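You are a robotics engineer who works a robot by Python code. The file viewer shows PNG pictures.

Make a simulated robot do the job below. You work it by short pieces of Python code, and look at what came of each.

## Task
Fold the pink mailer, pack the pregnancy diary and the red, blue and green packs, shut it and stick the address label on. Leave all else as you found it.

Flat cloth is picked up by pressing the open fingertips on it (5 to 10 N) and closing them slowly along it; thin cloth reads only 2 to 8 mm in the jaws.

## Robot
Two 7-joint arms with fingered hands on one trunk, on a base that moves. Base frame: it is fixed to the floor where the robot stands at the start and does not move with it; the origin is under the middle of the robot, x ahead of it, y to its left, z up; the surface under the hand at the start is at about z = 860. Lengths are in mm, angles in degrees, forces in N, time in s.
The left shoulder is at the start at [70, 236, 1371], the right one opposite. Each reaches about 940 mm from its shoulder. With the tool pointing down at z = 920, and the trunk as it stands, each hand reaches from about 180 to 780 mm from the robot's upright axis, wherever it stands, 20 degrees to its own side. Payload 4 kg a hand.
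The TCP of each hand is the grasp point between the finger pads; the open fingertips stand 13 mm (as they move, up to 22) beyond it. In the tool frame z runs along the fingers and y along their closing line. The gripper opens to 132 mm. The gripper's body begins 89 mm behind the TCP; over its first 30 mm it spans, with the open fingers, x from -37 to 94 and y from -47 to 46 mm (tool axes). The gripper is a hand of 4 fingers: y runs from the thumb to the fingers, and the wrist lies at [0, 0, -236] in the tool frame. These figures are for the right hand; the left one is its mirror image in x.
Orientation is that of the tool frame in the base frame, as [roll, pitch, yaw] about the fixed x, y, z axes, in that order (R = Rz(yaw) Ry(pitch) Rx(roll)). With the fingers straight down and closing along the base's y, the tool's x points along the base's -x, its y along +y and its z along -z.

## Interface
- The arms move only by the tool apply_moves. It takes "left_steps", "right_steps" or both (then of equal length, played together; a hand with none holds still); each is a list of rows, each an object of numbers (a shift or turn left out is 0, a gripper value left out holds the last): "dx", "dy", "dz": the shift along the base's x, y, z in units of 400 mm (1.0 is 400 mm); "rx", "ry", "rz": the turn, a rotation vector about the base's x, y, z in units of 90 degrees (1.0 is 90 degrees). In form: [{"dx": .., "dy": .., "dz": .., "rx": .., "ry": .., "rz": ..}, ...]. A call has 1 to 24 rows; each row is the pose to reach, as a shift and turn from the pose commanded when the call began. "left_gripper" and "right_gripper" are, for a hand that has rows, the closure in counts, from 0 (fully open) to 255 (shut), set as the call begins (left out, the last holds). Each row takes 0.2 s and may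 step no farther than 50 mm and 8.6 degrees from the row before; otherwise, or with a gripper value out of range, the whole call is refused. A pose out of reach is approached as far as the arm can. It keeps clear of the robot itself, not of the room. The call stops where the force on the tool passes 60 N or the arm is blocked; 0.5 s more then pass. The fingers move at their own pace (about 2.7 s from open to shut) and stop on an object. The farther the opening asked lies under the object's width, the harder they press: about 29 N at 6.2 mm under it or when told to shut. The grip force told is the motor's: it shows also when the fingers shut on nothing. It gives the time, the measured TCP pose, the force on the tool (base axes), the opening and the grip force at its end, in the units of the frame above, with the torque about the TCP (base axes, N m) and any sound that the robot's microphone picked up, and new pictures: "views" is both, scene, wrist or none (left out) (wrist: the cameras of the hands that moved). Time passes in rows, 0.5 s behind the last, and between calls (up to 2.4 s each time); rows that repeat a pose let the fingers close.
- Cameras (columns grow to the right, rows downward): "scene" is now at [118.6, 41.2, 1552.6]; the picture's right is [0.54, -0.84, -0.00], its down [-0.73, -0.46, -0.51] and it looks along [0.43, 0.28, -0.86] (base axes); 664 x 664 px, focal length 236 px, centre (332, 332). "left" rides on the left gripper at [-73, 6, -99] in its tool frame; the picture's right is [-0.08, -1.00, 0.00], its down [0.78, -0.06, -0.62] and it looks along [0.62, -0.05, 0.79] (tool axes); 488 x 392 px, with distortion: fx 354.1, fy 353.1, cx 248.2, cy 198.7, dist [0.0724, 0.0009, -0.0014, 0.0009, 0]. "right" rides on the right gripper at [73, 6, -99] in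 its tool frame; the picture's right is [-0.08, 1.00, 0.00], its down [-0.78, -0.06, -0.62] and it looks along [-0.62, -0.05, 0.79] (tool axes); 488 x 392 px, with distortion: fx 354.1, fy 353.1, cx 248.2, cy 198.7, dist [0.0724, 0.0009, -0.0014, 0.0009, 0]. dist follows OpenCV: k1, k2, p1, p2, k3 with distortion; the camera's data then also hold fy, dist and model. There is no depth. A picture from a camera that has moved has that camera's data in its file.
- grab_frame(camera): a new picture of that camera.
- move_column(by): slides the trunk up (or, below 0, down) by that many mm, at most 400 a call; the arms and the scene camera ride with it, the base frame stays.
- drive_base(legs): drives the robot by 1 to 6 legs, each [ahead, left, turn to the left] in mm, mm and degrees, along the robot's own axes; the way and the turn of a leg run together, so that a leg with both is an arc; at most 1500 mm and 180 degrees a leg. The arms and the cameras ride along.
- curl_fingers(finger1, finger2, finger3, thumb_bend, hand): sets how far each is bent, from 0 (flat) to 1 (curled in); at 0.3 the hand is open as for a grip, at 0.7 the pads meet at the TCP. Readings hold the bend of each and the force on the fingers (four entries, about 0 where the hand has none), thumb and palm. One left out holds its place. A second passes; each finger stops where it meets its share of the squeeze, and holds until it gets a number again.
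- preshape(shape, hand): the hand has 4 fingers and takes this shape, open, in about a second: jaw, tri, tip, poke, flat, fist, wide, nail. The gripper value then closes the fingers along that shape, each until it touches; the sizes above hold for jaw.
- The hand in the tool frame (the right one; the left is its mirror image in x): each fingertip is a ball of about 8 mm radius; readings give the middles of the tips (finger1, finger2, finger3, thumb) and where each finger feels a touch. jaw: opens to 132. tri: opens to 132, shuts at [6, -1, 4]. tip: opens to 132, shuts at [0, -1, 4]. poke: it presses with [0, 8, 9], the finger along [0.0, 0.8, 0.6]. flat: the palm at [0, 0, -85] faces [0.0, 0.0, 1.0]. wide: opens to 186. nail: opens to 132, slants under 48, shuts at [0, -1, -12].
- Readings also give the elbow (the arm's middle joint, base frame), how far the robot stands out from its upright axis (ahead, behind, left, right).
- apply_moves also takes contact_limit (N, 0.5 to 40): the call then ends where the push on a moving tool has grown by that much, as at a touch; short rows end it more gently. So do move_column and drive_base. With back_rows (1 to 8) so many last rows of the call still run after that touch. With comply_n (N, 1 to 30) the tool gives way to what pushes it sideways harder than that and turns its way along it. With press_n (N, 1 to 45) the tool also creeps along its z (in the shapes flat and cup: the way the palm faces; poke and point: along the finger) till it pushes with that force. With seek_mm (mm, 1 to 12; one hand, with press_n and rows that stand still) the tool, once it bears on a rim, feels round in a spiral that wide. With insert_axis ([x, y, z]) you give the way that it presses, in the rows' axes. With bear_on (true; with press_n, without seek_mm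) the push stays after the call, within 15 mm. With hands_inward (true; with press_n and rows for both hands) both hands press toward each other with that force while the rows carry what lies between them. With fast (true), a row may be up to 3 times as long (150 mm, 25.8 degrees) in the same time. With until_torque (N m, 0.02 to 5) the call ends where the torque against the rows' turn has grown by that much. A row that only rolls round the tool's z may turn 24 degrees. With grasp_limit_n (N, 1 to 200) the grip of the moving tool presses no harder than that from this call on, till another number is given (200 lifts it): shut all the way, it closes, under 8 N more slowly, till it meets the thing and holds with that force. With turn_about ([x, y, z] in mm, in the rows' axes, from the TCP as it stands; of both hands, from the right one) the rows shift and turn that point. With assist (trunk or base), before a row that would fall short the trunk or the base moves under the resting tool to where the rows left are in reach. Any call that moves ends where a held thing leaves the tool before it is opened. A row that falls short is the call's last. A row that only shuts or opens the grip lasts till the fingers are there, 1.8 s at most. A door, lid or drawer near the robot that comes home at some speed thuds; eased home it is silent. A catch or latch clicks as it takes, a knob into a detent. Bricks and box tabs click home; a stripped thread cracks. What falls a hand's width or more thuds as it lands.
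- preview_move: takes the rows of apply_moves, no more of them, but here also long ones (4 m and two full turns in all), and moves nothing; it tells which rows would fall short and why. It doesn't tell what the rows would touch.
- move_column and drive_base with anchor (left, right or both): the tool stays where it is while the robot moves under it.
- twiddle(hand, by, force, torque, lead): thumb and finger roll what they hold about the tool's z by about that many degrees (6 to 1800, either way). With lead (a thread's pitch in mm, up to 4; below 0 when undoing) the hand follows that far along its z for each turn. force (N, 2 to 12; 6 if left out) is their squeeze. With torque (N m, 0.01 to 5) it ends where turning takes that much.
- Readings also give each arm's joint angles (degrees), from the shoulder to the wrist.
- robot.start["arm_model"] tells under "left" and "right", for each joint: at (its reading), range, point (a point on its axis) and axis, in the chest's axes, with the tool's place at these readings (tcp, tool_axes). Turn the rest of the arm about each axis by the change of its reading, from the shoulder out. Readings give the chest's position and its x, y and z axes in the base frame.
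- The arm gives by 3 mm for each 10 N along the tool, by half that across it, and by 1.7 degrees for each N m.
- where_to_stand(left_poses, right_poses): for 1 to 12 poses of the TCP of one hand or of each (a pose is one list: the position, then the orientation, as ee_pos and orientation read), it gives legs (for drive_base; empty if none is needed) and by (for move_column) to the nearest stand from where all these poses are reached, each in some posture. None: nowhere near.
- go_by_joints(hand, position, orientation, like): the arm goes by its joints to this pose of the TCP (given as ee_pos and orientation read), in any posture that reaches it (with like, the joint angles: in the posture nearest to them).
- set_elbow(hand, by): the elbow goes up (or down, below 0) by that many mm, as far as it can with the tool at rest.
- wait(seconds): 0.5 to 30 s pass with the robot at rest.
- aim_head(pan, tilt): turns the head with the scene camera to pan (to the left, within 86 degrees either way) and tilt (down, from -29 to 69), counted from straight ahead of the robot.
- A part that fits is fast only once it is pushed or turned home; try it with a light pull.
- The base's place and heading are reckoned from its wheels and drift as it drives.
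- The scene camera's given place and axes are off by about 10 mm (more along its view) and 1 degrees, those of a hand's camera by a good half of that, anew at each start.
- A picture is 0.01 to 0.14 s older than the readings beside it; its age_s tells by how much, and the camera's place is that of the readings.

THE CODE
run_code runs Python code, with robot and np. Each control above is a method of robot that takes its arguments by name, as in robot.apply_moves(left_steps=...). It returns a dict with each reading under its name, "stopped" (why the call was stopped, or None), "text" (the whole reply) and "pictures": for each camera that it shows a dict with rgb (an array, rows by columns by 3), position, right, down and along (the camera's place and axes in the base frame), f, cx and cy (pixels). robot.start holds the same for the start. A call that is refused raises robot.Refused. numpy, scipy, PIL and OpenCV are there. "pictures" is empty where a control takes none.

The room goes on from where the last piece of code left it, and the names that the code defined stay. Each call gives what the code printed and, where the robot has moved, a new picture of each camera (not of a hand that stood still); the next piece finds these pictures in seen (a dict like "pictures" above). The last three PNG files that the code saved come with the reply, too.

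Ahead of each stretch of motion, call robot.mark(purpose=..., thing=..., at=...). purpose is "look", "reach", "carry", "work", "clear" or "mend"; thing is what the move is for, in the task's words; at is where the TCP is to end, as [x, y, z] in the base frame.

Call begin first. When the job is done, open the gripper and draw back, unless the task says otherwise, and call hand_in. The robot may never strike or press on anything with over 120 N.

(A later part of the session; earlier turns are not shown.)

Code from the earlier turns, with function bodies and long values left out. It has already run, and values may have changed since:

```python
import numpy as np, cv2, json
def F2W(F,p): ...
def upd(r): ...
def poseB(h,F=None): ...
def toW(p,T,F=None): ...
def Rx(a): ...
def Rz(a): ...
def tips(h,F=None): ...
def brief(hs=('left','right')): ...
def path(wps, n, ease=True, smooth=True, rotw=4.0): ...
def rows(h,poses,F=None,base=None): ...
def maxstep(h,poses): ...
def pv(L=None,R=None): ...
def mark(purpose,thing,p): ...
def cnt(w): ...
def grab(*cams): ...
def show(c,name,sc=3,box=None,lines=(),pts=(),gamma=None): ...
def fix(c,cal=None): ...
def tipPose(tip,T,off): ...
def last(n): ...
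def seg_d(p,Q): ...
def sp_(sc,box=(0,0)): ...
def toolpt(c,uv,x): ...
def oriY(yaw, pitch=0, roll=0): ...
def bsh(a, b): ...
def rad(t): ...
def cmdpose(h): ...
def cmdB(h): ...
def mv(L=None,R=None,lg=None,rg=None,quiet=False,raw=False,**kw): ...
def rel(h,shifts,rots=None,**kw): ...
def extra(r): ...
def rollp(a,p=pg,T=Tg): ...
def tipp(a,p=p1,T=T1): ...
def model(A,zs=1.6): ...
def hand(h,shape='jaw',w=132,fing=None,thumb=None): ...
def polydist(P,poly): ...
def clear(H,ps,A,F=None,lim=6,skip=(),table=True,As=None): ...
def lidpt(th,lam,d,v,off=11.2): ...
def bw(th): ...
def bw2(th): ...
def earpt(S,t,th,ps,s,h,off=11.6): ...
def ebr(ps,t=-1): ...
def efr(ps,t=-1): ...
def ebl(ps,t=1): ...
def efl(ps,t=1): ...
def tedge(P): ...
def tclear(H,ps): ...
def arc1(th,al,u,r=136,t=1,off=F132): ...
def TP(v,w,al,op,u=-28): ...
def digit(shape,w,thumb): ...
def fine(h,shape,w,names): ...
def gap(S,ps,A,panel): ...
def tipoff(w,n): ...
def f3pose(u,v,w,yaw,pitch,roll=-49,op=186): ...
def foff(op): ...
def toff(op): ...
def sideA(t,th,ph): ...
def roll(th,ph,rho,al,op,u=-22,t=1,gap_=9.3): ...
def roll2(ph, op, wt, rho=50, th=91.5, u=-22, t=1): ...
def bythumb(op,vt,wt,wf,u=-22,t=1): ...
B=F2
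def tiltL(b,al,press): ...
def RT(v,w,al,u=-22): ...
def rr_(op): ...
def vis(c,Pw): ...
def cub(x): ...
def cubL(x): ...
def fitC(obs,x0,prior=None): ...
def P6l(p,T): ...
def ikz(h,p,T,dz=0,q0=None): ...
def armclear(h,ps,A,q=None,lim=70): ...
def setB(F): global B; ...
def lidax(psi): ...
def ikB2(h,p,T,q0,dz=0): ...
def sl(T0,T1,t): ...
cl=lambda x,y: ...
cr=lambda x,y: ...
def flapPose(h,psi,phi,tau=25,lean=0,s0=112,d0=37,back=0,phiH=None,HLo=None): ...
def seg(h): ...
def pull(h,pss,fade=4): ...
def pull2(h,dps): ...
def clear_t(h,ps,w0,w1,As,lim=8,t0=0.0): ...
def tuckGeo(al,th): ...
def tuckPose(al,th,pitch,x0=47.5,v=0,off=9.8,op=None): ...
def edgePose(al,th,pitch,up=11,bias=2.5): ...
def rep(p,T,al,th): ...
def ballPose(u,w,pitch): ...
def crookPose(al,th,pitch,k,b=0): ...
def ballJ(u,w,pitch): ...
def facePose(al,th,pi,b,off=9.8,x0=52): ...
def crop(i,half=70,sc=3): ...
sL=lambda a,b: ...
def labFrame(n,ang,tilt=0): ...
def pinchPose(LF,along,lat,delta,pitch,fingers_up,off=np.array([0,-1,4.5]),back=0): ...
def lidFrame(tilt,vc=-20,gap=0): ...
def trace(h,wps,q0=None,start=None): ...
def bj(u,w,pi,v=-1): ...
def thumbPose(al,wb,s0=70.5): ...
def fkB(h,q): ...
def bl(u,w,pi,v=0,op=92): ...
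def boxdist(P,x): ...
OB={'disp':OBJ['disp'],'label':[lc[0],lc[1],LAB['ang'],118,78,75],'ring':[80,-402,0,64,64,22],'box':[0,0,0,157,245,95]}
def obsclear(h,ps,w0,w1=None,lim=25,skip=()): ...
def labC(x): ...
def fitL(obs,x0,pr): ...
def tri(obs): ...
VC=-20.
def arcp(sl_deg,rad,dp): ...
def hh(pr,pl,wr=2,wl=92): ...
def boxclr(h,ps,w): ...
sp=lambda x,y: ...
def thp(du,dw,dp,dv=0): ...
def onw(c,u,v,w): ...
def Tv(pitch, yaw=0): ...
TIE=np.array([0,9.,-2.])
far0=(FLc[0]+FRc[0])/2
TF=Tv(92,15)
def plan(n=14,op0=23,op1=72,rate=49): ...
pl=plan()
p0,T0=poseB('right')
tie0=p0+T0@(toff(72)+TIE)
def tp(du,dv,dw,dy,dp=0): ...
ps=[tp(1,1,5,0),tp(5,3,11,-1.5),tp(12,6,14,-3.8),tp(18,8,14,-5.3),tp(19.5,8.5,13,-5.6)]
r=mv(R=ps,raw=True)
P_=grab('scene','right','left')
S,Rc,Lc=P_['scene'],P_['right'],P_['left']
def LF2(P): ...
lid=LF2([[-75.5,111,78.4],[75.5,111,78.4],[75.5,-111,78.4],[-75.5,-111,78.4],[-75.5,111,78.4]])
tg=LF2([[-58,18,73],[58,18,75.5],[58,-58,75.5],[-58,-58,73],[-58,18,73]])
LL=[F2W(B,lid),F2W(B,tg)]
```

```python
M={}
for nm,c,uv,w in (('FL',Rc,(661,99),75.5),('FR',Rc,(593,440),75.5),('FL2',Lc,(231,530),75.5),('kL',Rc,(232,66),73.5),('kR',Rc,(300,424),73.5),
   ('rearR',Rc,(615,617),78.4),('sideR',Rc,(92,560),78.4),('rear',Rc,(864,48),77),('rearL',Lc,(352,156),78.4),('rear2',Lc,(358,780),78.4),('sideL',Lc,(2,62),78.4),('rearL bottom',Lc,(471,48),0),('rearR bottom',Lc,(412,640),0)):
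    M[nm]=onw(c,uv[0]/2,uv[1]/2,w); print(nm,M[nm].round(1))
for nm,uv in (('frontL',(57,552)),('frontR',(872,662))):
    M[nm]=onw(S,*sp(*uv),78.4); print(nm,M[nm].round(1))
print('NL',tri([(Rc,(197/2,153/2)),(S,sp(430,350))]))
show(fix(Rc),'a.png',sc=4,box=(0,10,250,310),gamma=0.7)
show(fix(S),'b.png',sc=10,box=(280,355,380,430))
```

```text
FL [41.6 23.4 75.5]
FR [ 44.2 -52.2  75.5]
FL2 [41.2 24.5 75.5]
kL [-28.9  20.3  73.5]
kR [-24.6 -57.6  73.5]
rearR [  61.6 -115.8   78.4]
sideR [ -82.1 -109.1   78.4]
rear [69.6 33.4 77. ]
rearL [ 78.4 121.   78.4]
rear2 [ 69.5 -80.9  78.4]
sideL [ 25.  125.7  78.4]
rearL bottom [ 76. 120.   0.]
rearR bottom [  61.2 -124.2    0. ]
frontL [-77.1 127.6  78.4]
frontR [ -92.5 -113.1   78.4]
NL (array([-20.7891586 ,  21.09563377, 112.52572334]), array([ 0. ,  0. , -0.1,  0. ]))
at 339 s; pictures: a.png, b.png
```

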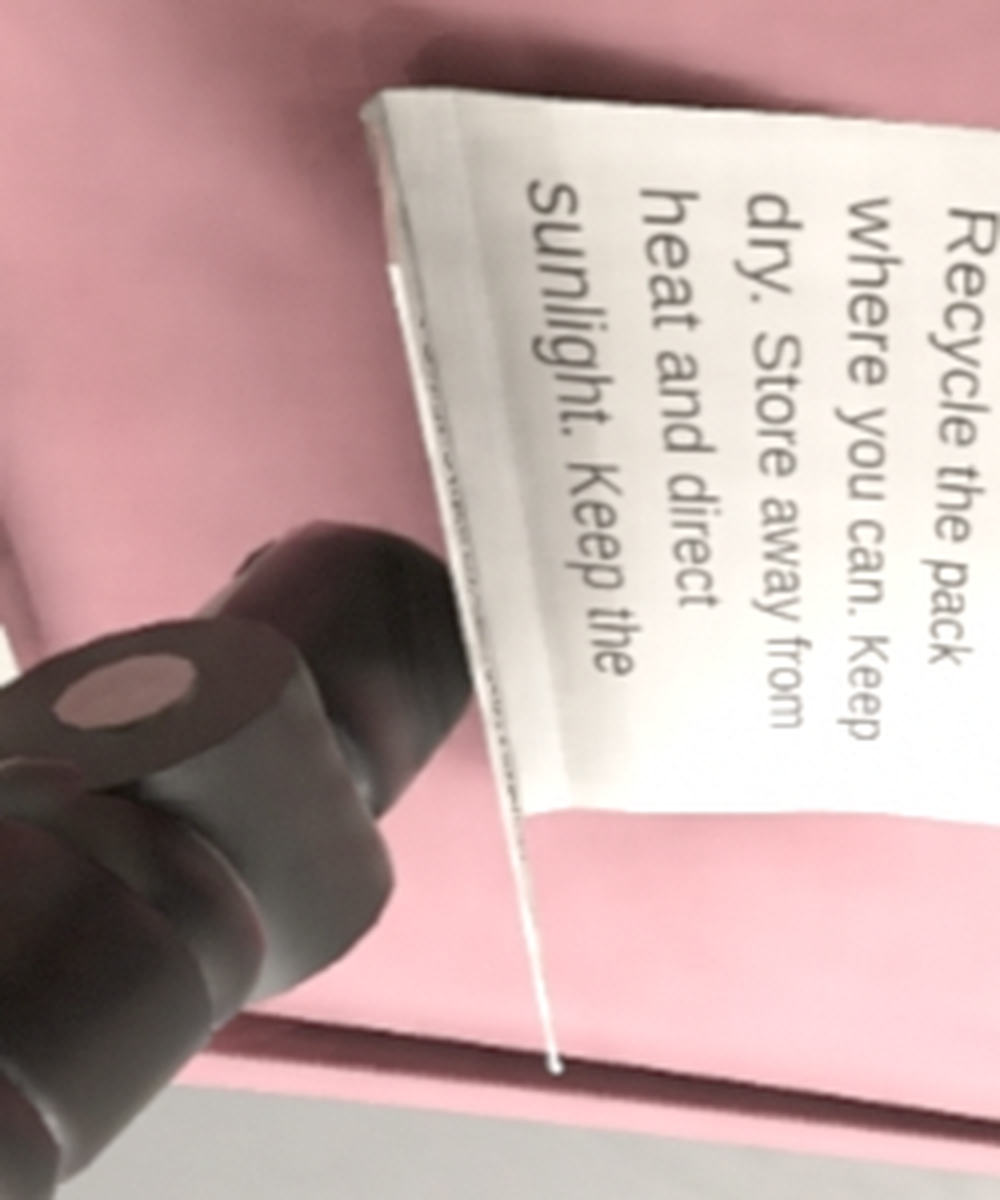

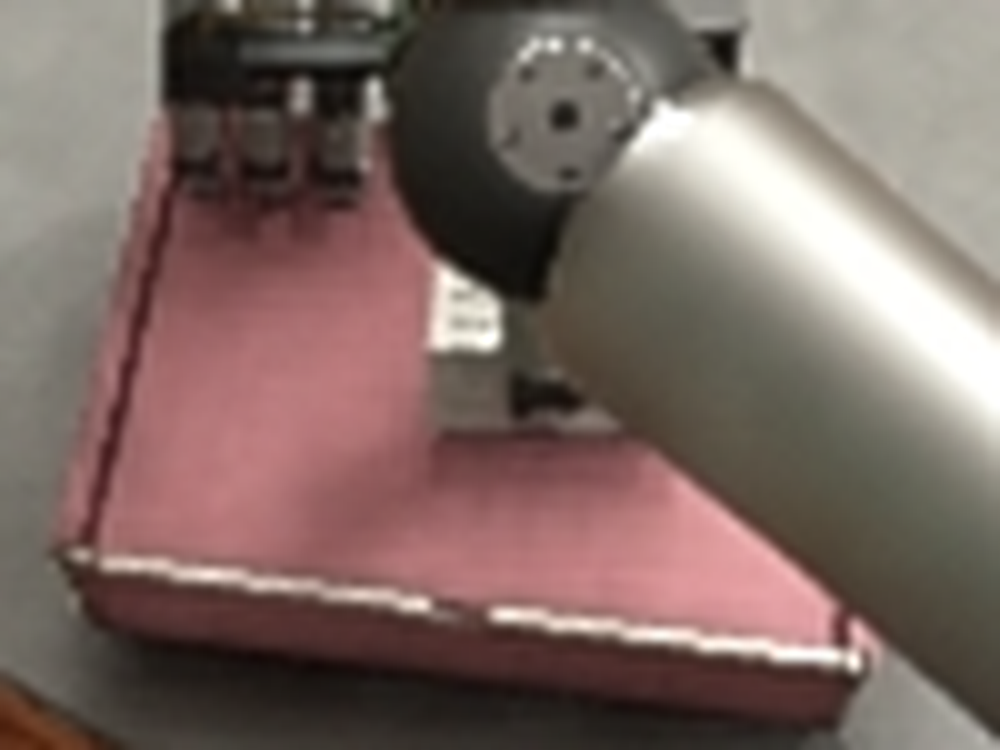

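```python
p0,T0=poseB('right'); th0=tips('right')[3]; offt=T0.T@(th0-p0)
K=np.array([-26.5,th0[1]+0.2,73.5]); ax=Rz(2.5)[:,0]
def tharc(psi,Rr): return tipPose(K-ax*Rr*np.cos(np.radians(psi))+[0,0,Rr*np.sin(np.radians(psi))],T0,offt)
ps=[tharc(*a) for a in ((73,36.5),(62,38.7),(51,40.9),(41,42.8),(33,45),(28,48.5),(25.5,55),(24,63))]
for p,T in ps: print((p+T@offt).round(1),(p+T@foff(72)).round(1))
print([hh(q,poseB('left'),wr=72)[0] for q in ps]); pv(R=ps)
```

```text
[-37.2 -13.5 108.4] [ 50.5   1.4 104.1]
[-44.7 -13.8 107.7] [ 43.    1.1 103.4]
[-52.2 -14.1 105.3] [ 35.4   0.8 101. ]
[-58.8 -14.4 101.6] [28.9  0.5 97.3]
[-64.2 -14.6  98. ] [23.4  0.2 93.8]
[-69.3 -14.9  96.3] [18.4  0.  92. ]
[-76.1 -15.2  97.2] [11.6 -0.3 92.9]
[-84.  -15.5  99.1] [ 3.7 -0.6 94.9]
[8, 9, 11, 13, 16, 18, 23, 29]
every row is in reach
right fingertips at the last pose, as now bent (base frame): [[267.0, 360.0, 955.0], [283.0, 343.0, 955.0], [301.0, 329.0, 955.0], [224.0, 279.0, 959.0]]
at 339 s; pictures: scene
```

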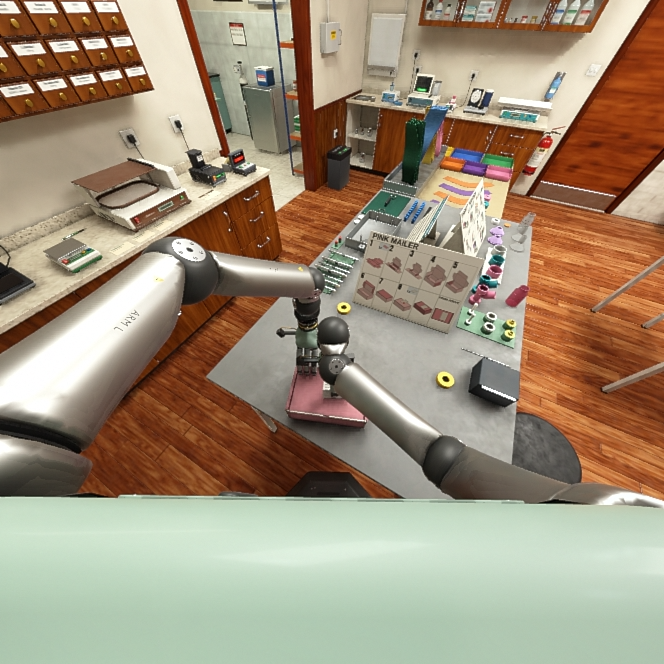

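```python
mark('clear','address label',ps[-1][0])
r=mv(R=ps,raw=True,contact_limit=4); brief(['left'])
P_=grab('scene','right','left'); S,Rc,Lc=P_['scene'],P_['right'],P_['left']
BC,BA=np.array([-7.4,5,0]),-3.7
def LF2(P): return BC+np.asarray(P,float)@Rz(BA).T
def setLL():
    global LL
    lid=LF2([[-75.5,111,78.4],[76.5,111,78.4],[76.5,-111,78.4],[-75.5,-111,78.4],[-75.5,111,78.4]])
    tg=LF2([[-58,18,73],[58,18,75.5],[58,-58,75.5],[-58,-58,73],[-58,18,73]]); LL=[F2W(B,lid),F2W(B,tg)]
setLL()
def look():
    global P_,S,Rc,Lc
    P_=grab('scene','right','left'); S,Rc,Lc=P_['scene'],P_['right'],P_['left']
    show(fix(Rc),'a.png',sc=2,gamma=0.8,lines=LL)
    show(fix(S),'b.png',sc=10,box=(280,355,380,430),lines=LL)
    show(fix(Lc),'c.png',sc=2,lines=LL)
look()
```

```text
> left_touch: [[-21.9, 56.4, 14.3], [1.2, 57.3, 13.6], [24.0, 56.9, 14.6], -]
t 342.4 stopped None
right p [-40.6  -7.8  99.1] z [-0.033 -0.005 -0.999] y [ 0.986  0.163 -0.033] F [-0.2 -0.1 -0.1] M [-0.03  0.01  0.01] w 72.5 gf 0.0 jaw ff [0.0, 0.0, 0.0, 0.0, 0.0, 0.0]
    tips [[-1.9, 22.3, 93.0], [1.5, -0.7, 93.2], [6.5, -23.1, 92.2], [-86.0, -15.5, 96.4]] q [14.3, 7.8, -57.0, 103.9, 48.1, -113.9, 3.7]
t 342.4 stopped None
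left p [99.8 76.2 74.6] z [-0.223 -0.    -0.975] y [-0.975 -0.     0.223] F [0.8 1.4 8.9] M [ 0.06  0.5  -0.11] w 92.7 gf 0.1 jaw ff [4.3, 2.3, 2.3, 0.0, 0.0, 0.0]
    tips [[46.2, 99.2, 81.8], [46.0, 76.2, 80.6], [46.4, 53.5, 81.8], [152.8, 76.3, 58.4]] q [83.8, 2.5, -127.7, 61.0, -59.8, 22.7, -30.7]
at 342 s; pictures: scene, right, a.png, b.png, c.png
```

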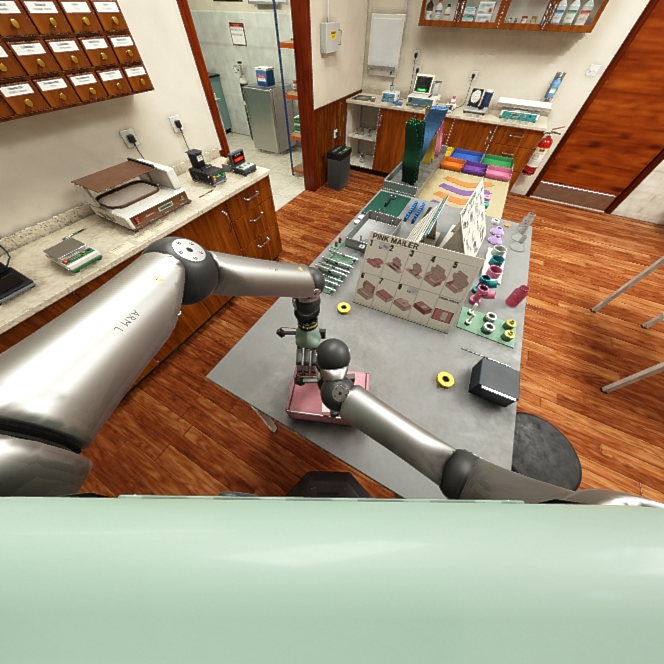

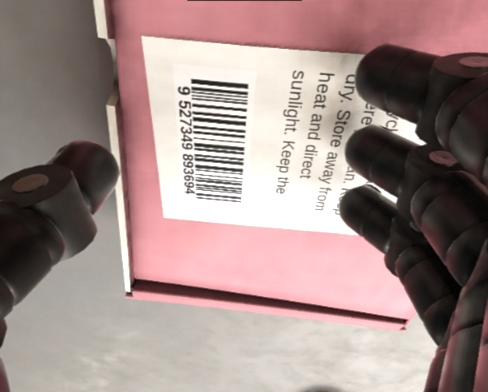

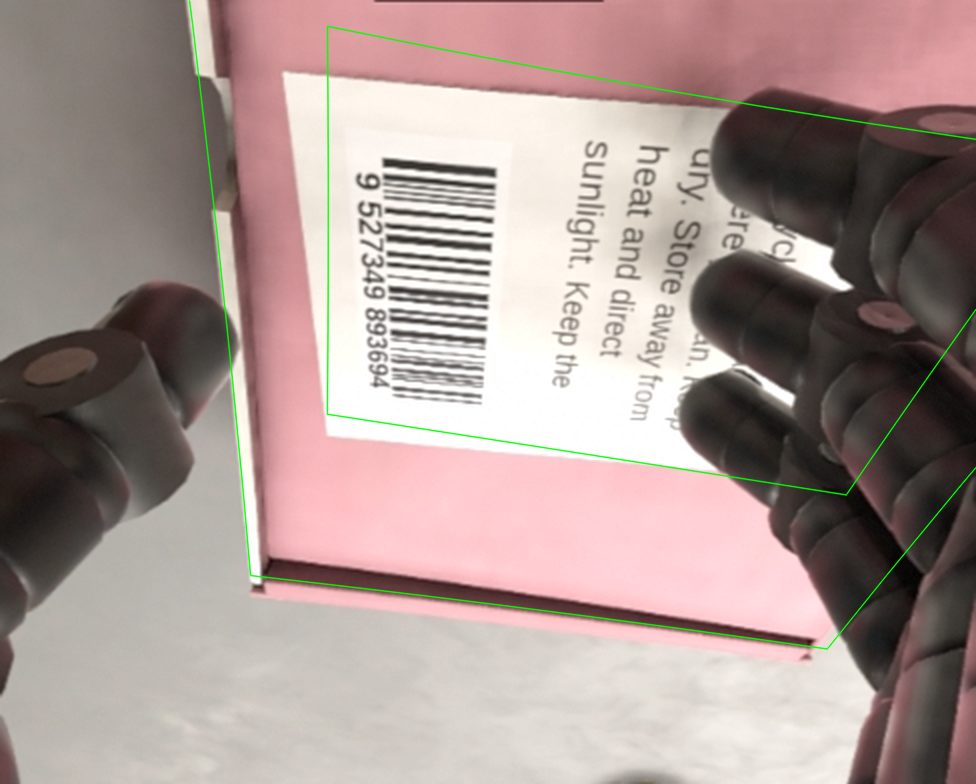

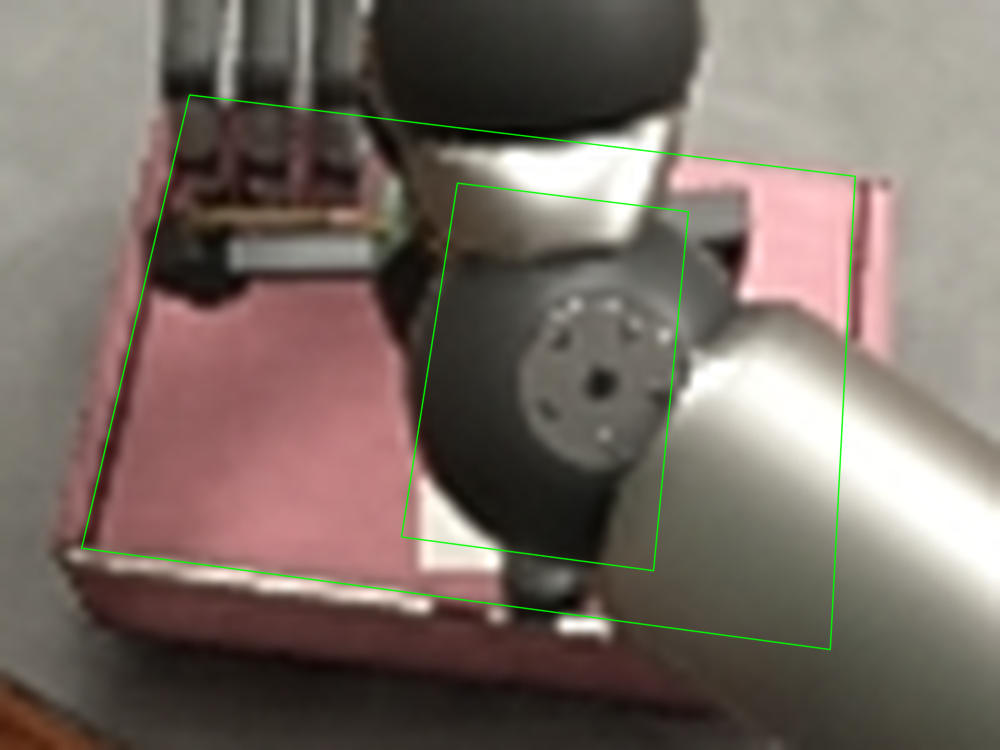

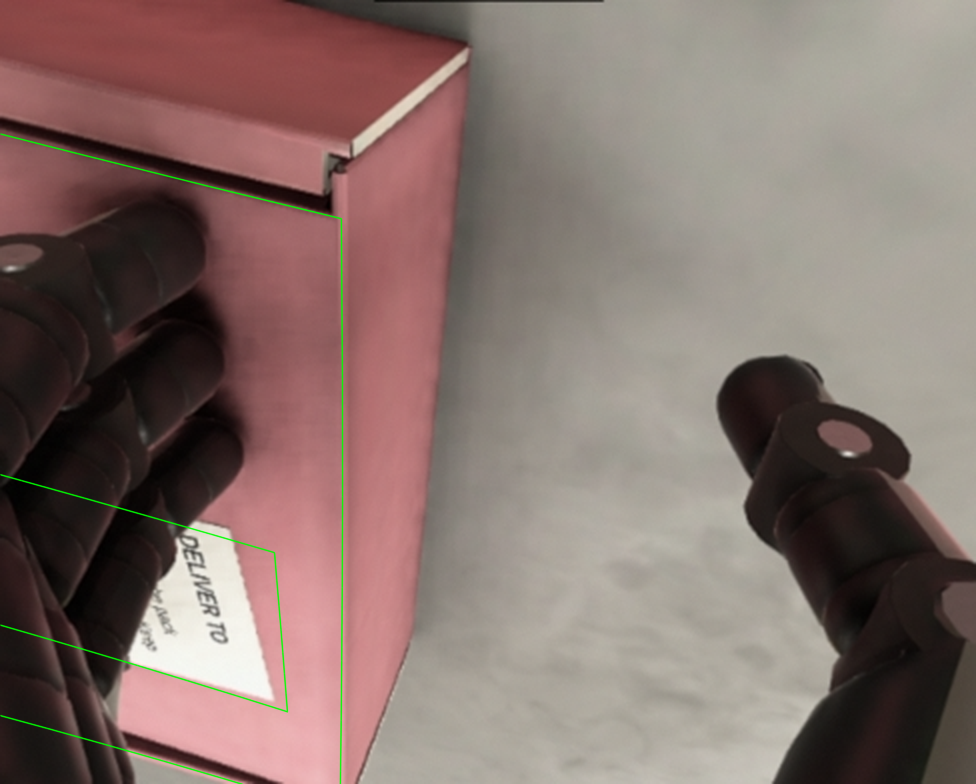

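```python
NLp=onw(Rc,283/2,72/2,72.5); NRp=onw(Rc,327/2,436/2,72.5); FLp=onw(Lc,229/2,528/2,75.5); FRp=onw(Lc,274/2,702/2,75.5)
print(NLp.round(1),NRp.round(1),FLp.round(1),FRp.round(1))
fm=(FLp+FRp)/2; nm_=(NLp+NRp)/2; Ll=np.linalg.norm(fm-nm_); e=(nm_-fm)/Ll; yaw=np.degrees(np.arctan2(-e[1],-e[0])); print(Ll,yaw)
TP=Tv(86,yaw)
def pat(s,h): return tipPose(fm+e*s+[0,0,8+h],TP,foff(132))
p0,T0=poseB('right')
OB['box']=[BC[0],BC[1],BA,156,238,78.6]
end=pat(10,3)
ps=path([(p0,T0),((p0+end[0])/2+[0,0,7],sl(T0,TP,0.45)),end],7)
for i,(p,T) in enumerate(ps):
    for o in (min(132,72+49*0.2*i),min(132,72+49*0.2*(i+2))):
        S_,N_=hand('right','jaw',o); P=p+S_[:,:3]@T.T; dd=boxdist(P,OB['box'])-S_[:,3]; th=np.array([n.startswith('th') for n in N_])
        print(i,round(o),'thumb',dd[th].min().round(1),'f2',(p+T@foff(o)).round(1),hh((p,T),poseB('left'),wr=o)[0],end=' | ')
    print()
pv(R=ps+[pat(10,-4),pat(42,-4),pat(73,-4),pat(104,-4)])
```

```text
[-71.5  19.5  72.5] [-69.5 -56.1  72.5] [40.9 24.5 75.5] [ 42.9 -53.   75.5]
112.51315728080826 2.062895217940668
0 72 thumb 7.9 f2 [ 2.6 -1.6 93.3] 31 | 0 92 thumb 9.8 f2 [12.3 -0.1 93. ] 26 | 
1 82 thumb 7.7 f2 [ 7.4 -3.7 94.2] 30 | 1 101 thumb 12.0 f2 [17.1 -2.4 94.1] 26 | 
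2 92 thumb 8.7 f2 [12.2 -6.2 95.2] 30 | 2 111 thumb 15.0 f2 [21.9 -5.1 95.2] 26 | 
3 101 thumb 10.0 f2 [17.  -8.7 95.2] 31 | 3 121 thumb 17.9 f2 [26.7 -7.8 95.3] 26 | 
4 111 thumb 11.2 f2 [ 21.7 -11.4  92.1] 31 | 4 131 thumb 20.6 f2 [ 31.5 -10.7  92.5] 27 | 
5 121 thumb 14.7 f2 [ 26.5 -13.8  87.7] 31 | 5 132 thumb 19.7 f2 [ 32.  -13.6  88. ] 29 | 
6 131 thumb 18.7 f2 [ 31.3 -14.6  86.2] 30 | 6 132 thumb 19.1 f2 [ 31.9 -14.6  86.2] 30 | 
every row is in reach
right fingertips at the last pose, as now bent (base frame): [[206.0, 289.0, 937.0], [220.0, 271.0, 937.0], [236.0, 254.0, 937.0], [152.0, 213.0, 932.0]]
at 342 s; pictures: scene
```

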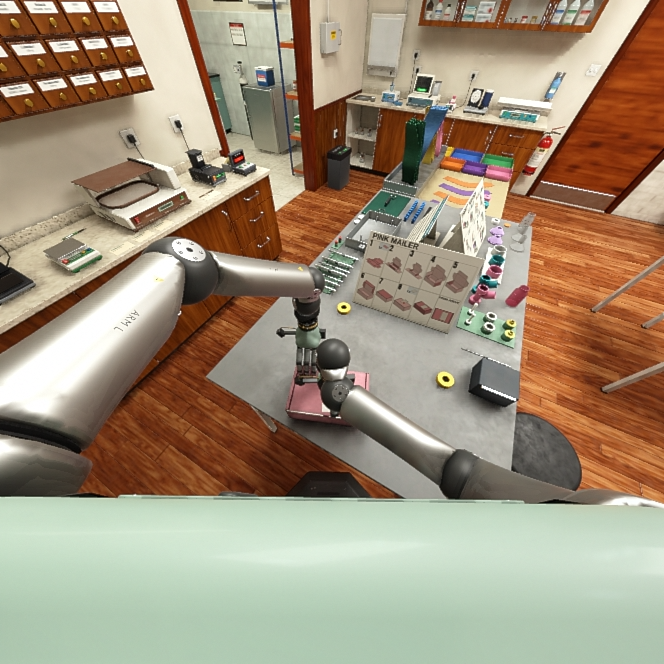

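```python
rowsR=ps+[pat(10,-2),pat(10,-6.5),pat(10,-6.5),pat(10,-6.5)]
mark('work','address label',pat(10,0)[0])
r=mv(R=rowsR,rg=0,raw=True); brief(['left'])
look()
```

```text
> left_mean force: [-0.36, 1.54, 8.24]
   > left_touch: [[-22.8, 56.7, 13.7], [1.2, 56.3, 14.6], [22.6, 56.8, 13.8], -]
   > right_mean force: [-0.35, -2.53, 6.7]
   > right_touch: [[23.5, 74.5, 11.7], [0.4, 73.8, 12.6], [-22.5, 73.9, 11.9], -]
t 344.8 stopped None
right p [-42.3 -17.7  79.8] z [ 0.08   0.001 -0.997] y [0.996 0.031 0.08 ] F [-1.3 -1.2  5.6] M [-0.07 -0.46 -0.08] w 131.6 gf 0.2 jaw ff [2.0, 2.5, 1.8, 0.1, 0.1, 0.0]
    tips [[31.3, 7.0, 80.1], [31.8, -15.5, 80.9], [32.1, -38.6, 81.0], [-117.5, -20.1, 70.7]] q [12.2, 11.4, -61.0, 105.9, 51.3, -105.3, 12.0]
t 344.8 stopped None
left p [98.9 76.5 74.2] z [-0.222 -0.    -0.975] y [-0.975 -0.     0.222] F [1.5 2.2 8.8] M [-0.15  0.49 -0.13] w 91.8 gf 0.0 jaw ff [1.7, 0.5, 6.2, 0.0, 0.0, 0.1]
    tips [[45.2, 99.5, 81.3], [45.3, 76.3, 80.7], [45.4, 53.8, 81.3], [151.8, 76.6, 58.1]] q [83.7, 2.4, -127.8, 60.6, -59.7, 22.8, -30.9]
at 345 s; pictures: scene, right, a.png, b.png, c.png
```

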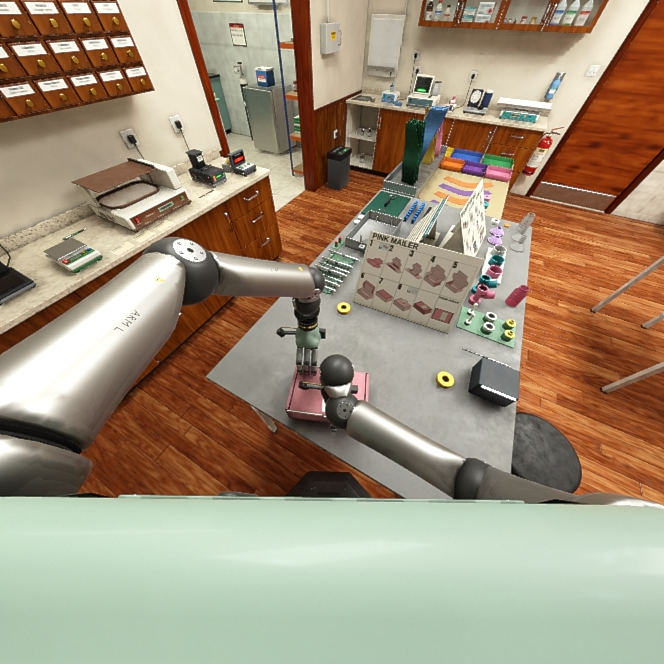

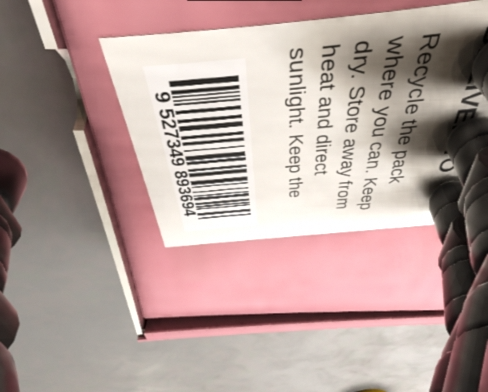

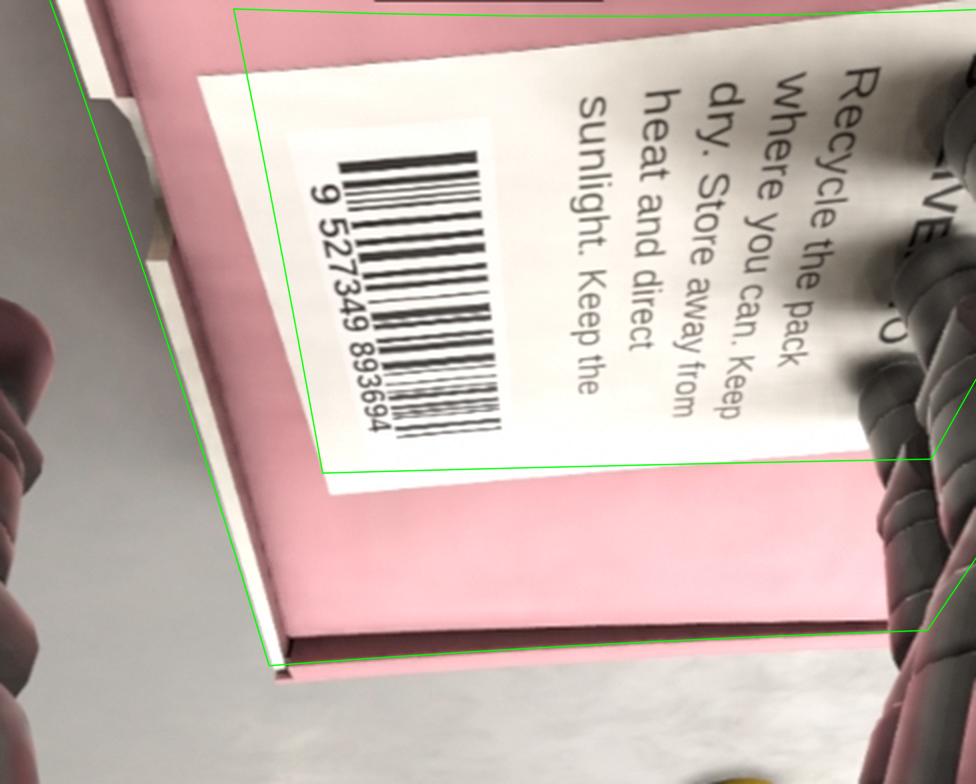

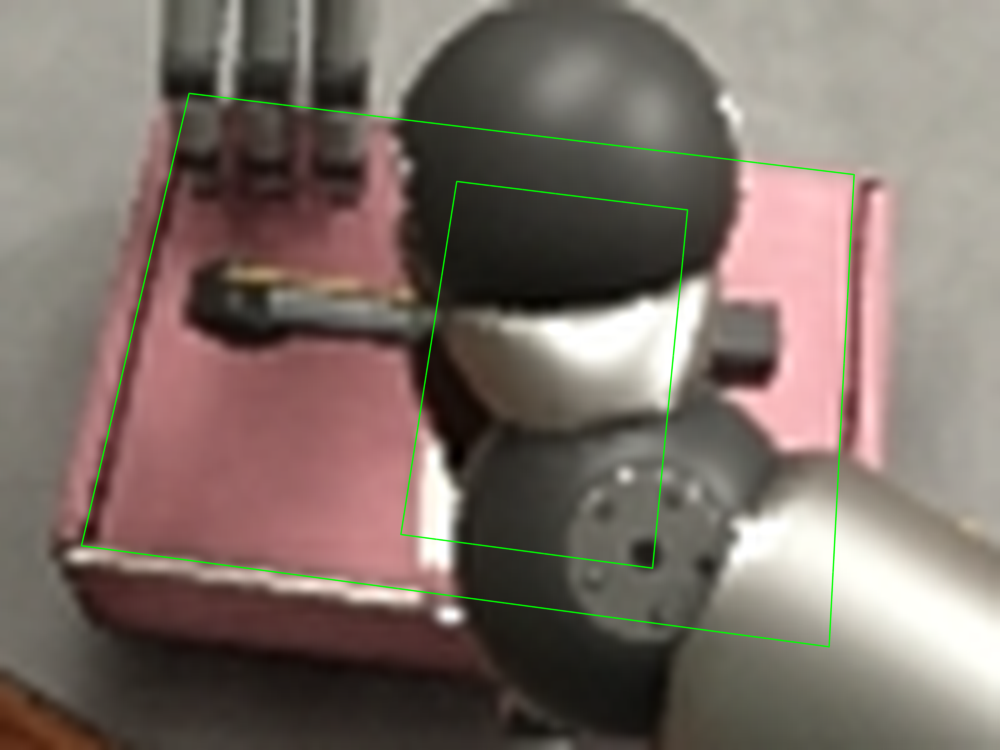

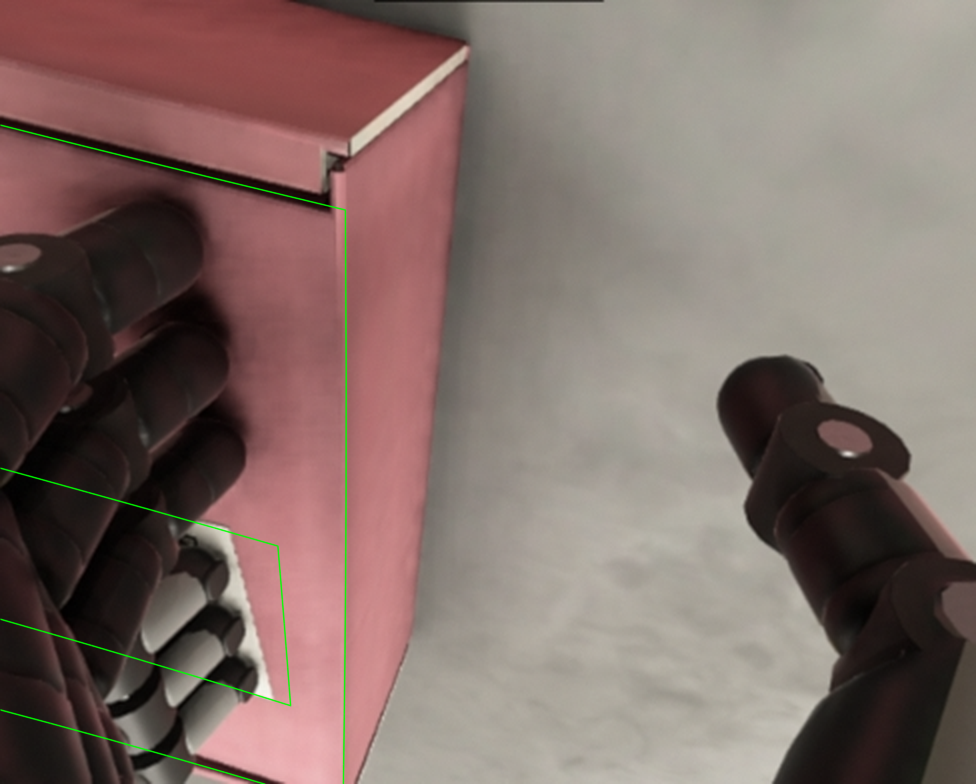

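```python
H=-9.5
seq=[pat(10,H)]*2; s0=10
for s in (41,72,102):
    seq+=[pat(s0+1,3.5),pat((s0+s)/2,6),pat(s,2.5)]+[pat(s,H)]*3; s0=s
mark('work','address label',pat(102,0)[0])
r=upd(robot.apply_moves(right_steps=rows('right',seq,base=toW(*pat(10,-6.5),None)))); extra(r); brief()
look()
```

```text
> left_mean force: [1.4, 1.52, 7.78]
   > left_touch: [[-24.6, 55.5, 13.8], -, [22.6, 56.8, 13.9], -]
   > right_mean force: [-1.67, -1.74, 11.24]
   > right_touch: [[23.3, 74.8, 11.1], [0.4, 75.4, 11.1], [-23.4, 74.9, 10.6], -]
t 349.3 stopped None
left p [98.5 76.4 74.2] z [-0.222 -0.004 -0.975] y [-0.975 -0.003  0.222] F [1.5 0.3 8.3] M [-0.11  0.48  0.05] w 92.3 gf 0.1 jaw ff [1.0, 0.1, 7.1, 0.0, 0.0, 0.1]
    tips [[44.8, 99.2, 81.2], [45.0, 76.0, 80.7], [45.2, 53.5, 81.4], [151.5, 76.6, 58.1]] q [83.6, 2.6, -127.6, 60.7, -59.6, 22.7, -30.8]
right p [-133.9  -18.9   75.6] z [ 0.092  0.007 -0.996] y [0.995 0.034 0.092] F [-0.9  0.6 10.1] M [ 0.03 -0.76  0.02] w 131.3 gf 0.0 jaw ff [3.3, 3.3, 3.7, 0.1, 0.0, 0.1]
    tips [[-59.7, 6.5, 78.1], [-58.9, -16.2, 77.1], [-58.2, -39.3, 77.2], [-209.0, -21.5, 65.6]] q [11.7, 19.8, -77.0, 116.6, 51.5, -103.6, 28.0]
at 349 s; pictures: scene, right, a.png, b.png, c.png
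```

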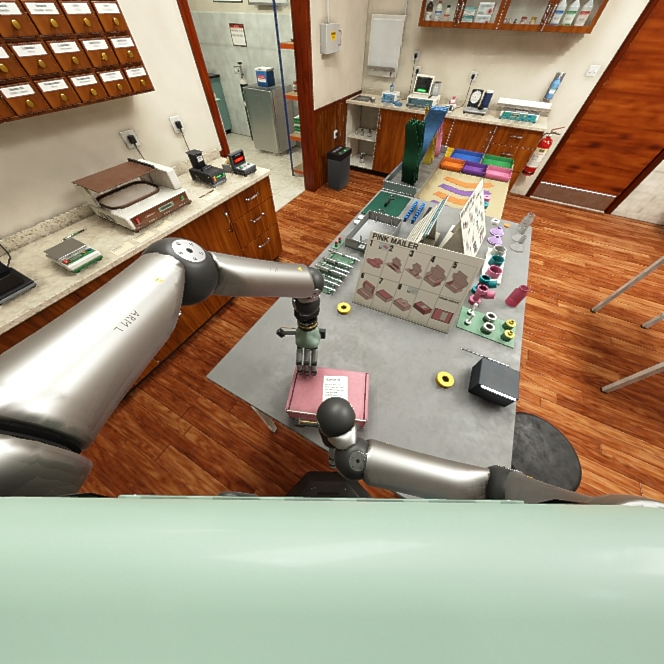

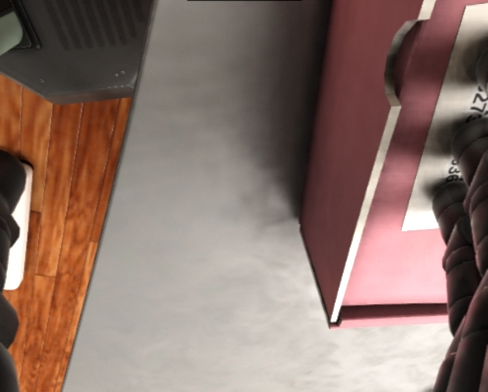

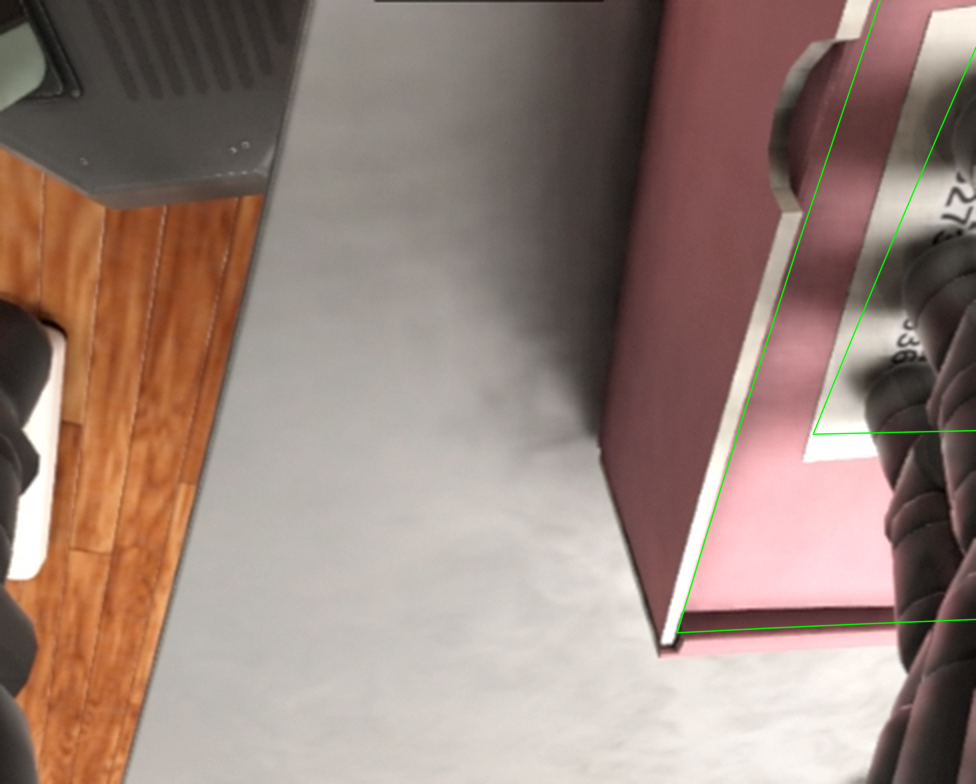

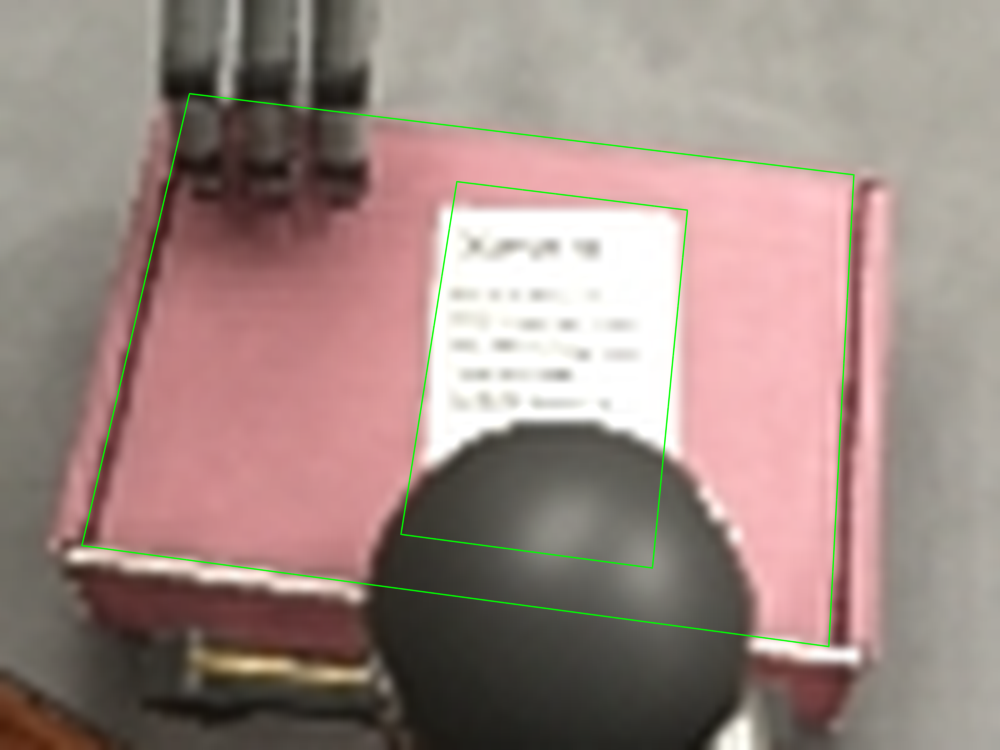

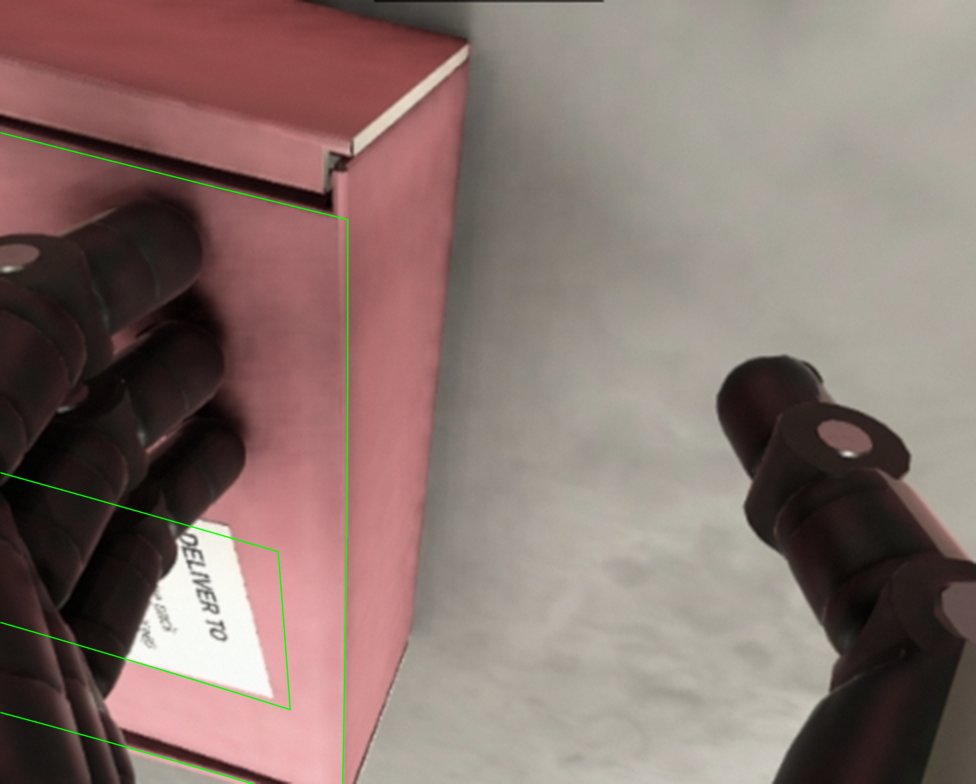

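```python
p0,T0=poseB('right')
ps=path([(p0,T0),(p0-e*93+[0,0,0.8],T0)],9)
print(ps[-1][0]+T0@foff(132),hh(ps[-1],poseB('left'),wr=132))
mark('work','address label',ps[-1][0])
r=mv(R=ps,raw=True,press_n=6); brief(['left'])
look()
```

```text
[ 33.08292628 -12.93383497  80.73649866] (28, np.str_('f1m'), np.str_('f3m'))
   > left_touch: [[-23.0, 56.9, 13.5], [0.0, 56.7, 14.3], [23.3, 57.9, 14.5], -]
   > right_touch: [[23.2, 72.8, 12.2], [-0.2, 74.2, 12.0], [-22.8, 73.8, 11.6], -]
t 351.6 stopped None
right p [-41.8 -16.6  80.3] z [ 0.078  0.003 -0.997] y [0.996 0.035 0.078] F [-2.5  0.3  4.6] M [ 0.   -0.32  0.04] w 130.5 gf 0.1 jaw ff [1.1, 1.6, 1.4, 0.1, 0.0, 0.1]
    tips [[31.5, 9.5, 80.8], [32.6, -13.5, 81.2], [33.4, -36.1, 81.2], [-117.0, -19.2, 71.4]] q [11.6, 11.0, -60.0, 105.8, 49.8, -105.2, 12.3]
t 351.6 stopped None
left p [99.  76.4 74.3] z [-0.222 -0.002 -0.975] y [-0.975 -0.003  0.222] F [ 2.7 -0.2  8.9] M [ 0.    0.51 -0.03] w 92.9 gf 0.1 jaw ff [3.5, 2.6, 2.2, 0.0, 0.0, 0.1]
    tips [[45.3, 99.2, 81.3], [45.6, 76.7, 80.8], [45.7, 53.5, 81.5], [152.0, 76.6, 58.2]] q [83.7, 2.6, -127.6, 60.8, -59.6, 22.6, -30.6]
at 352 s; pictures: scene, right, a.png, b.png, c.png
```

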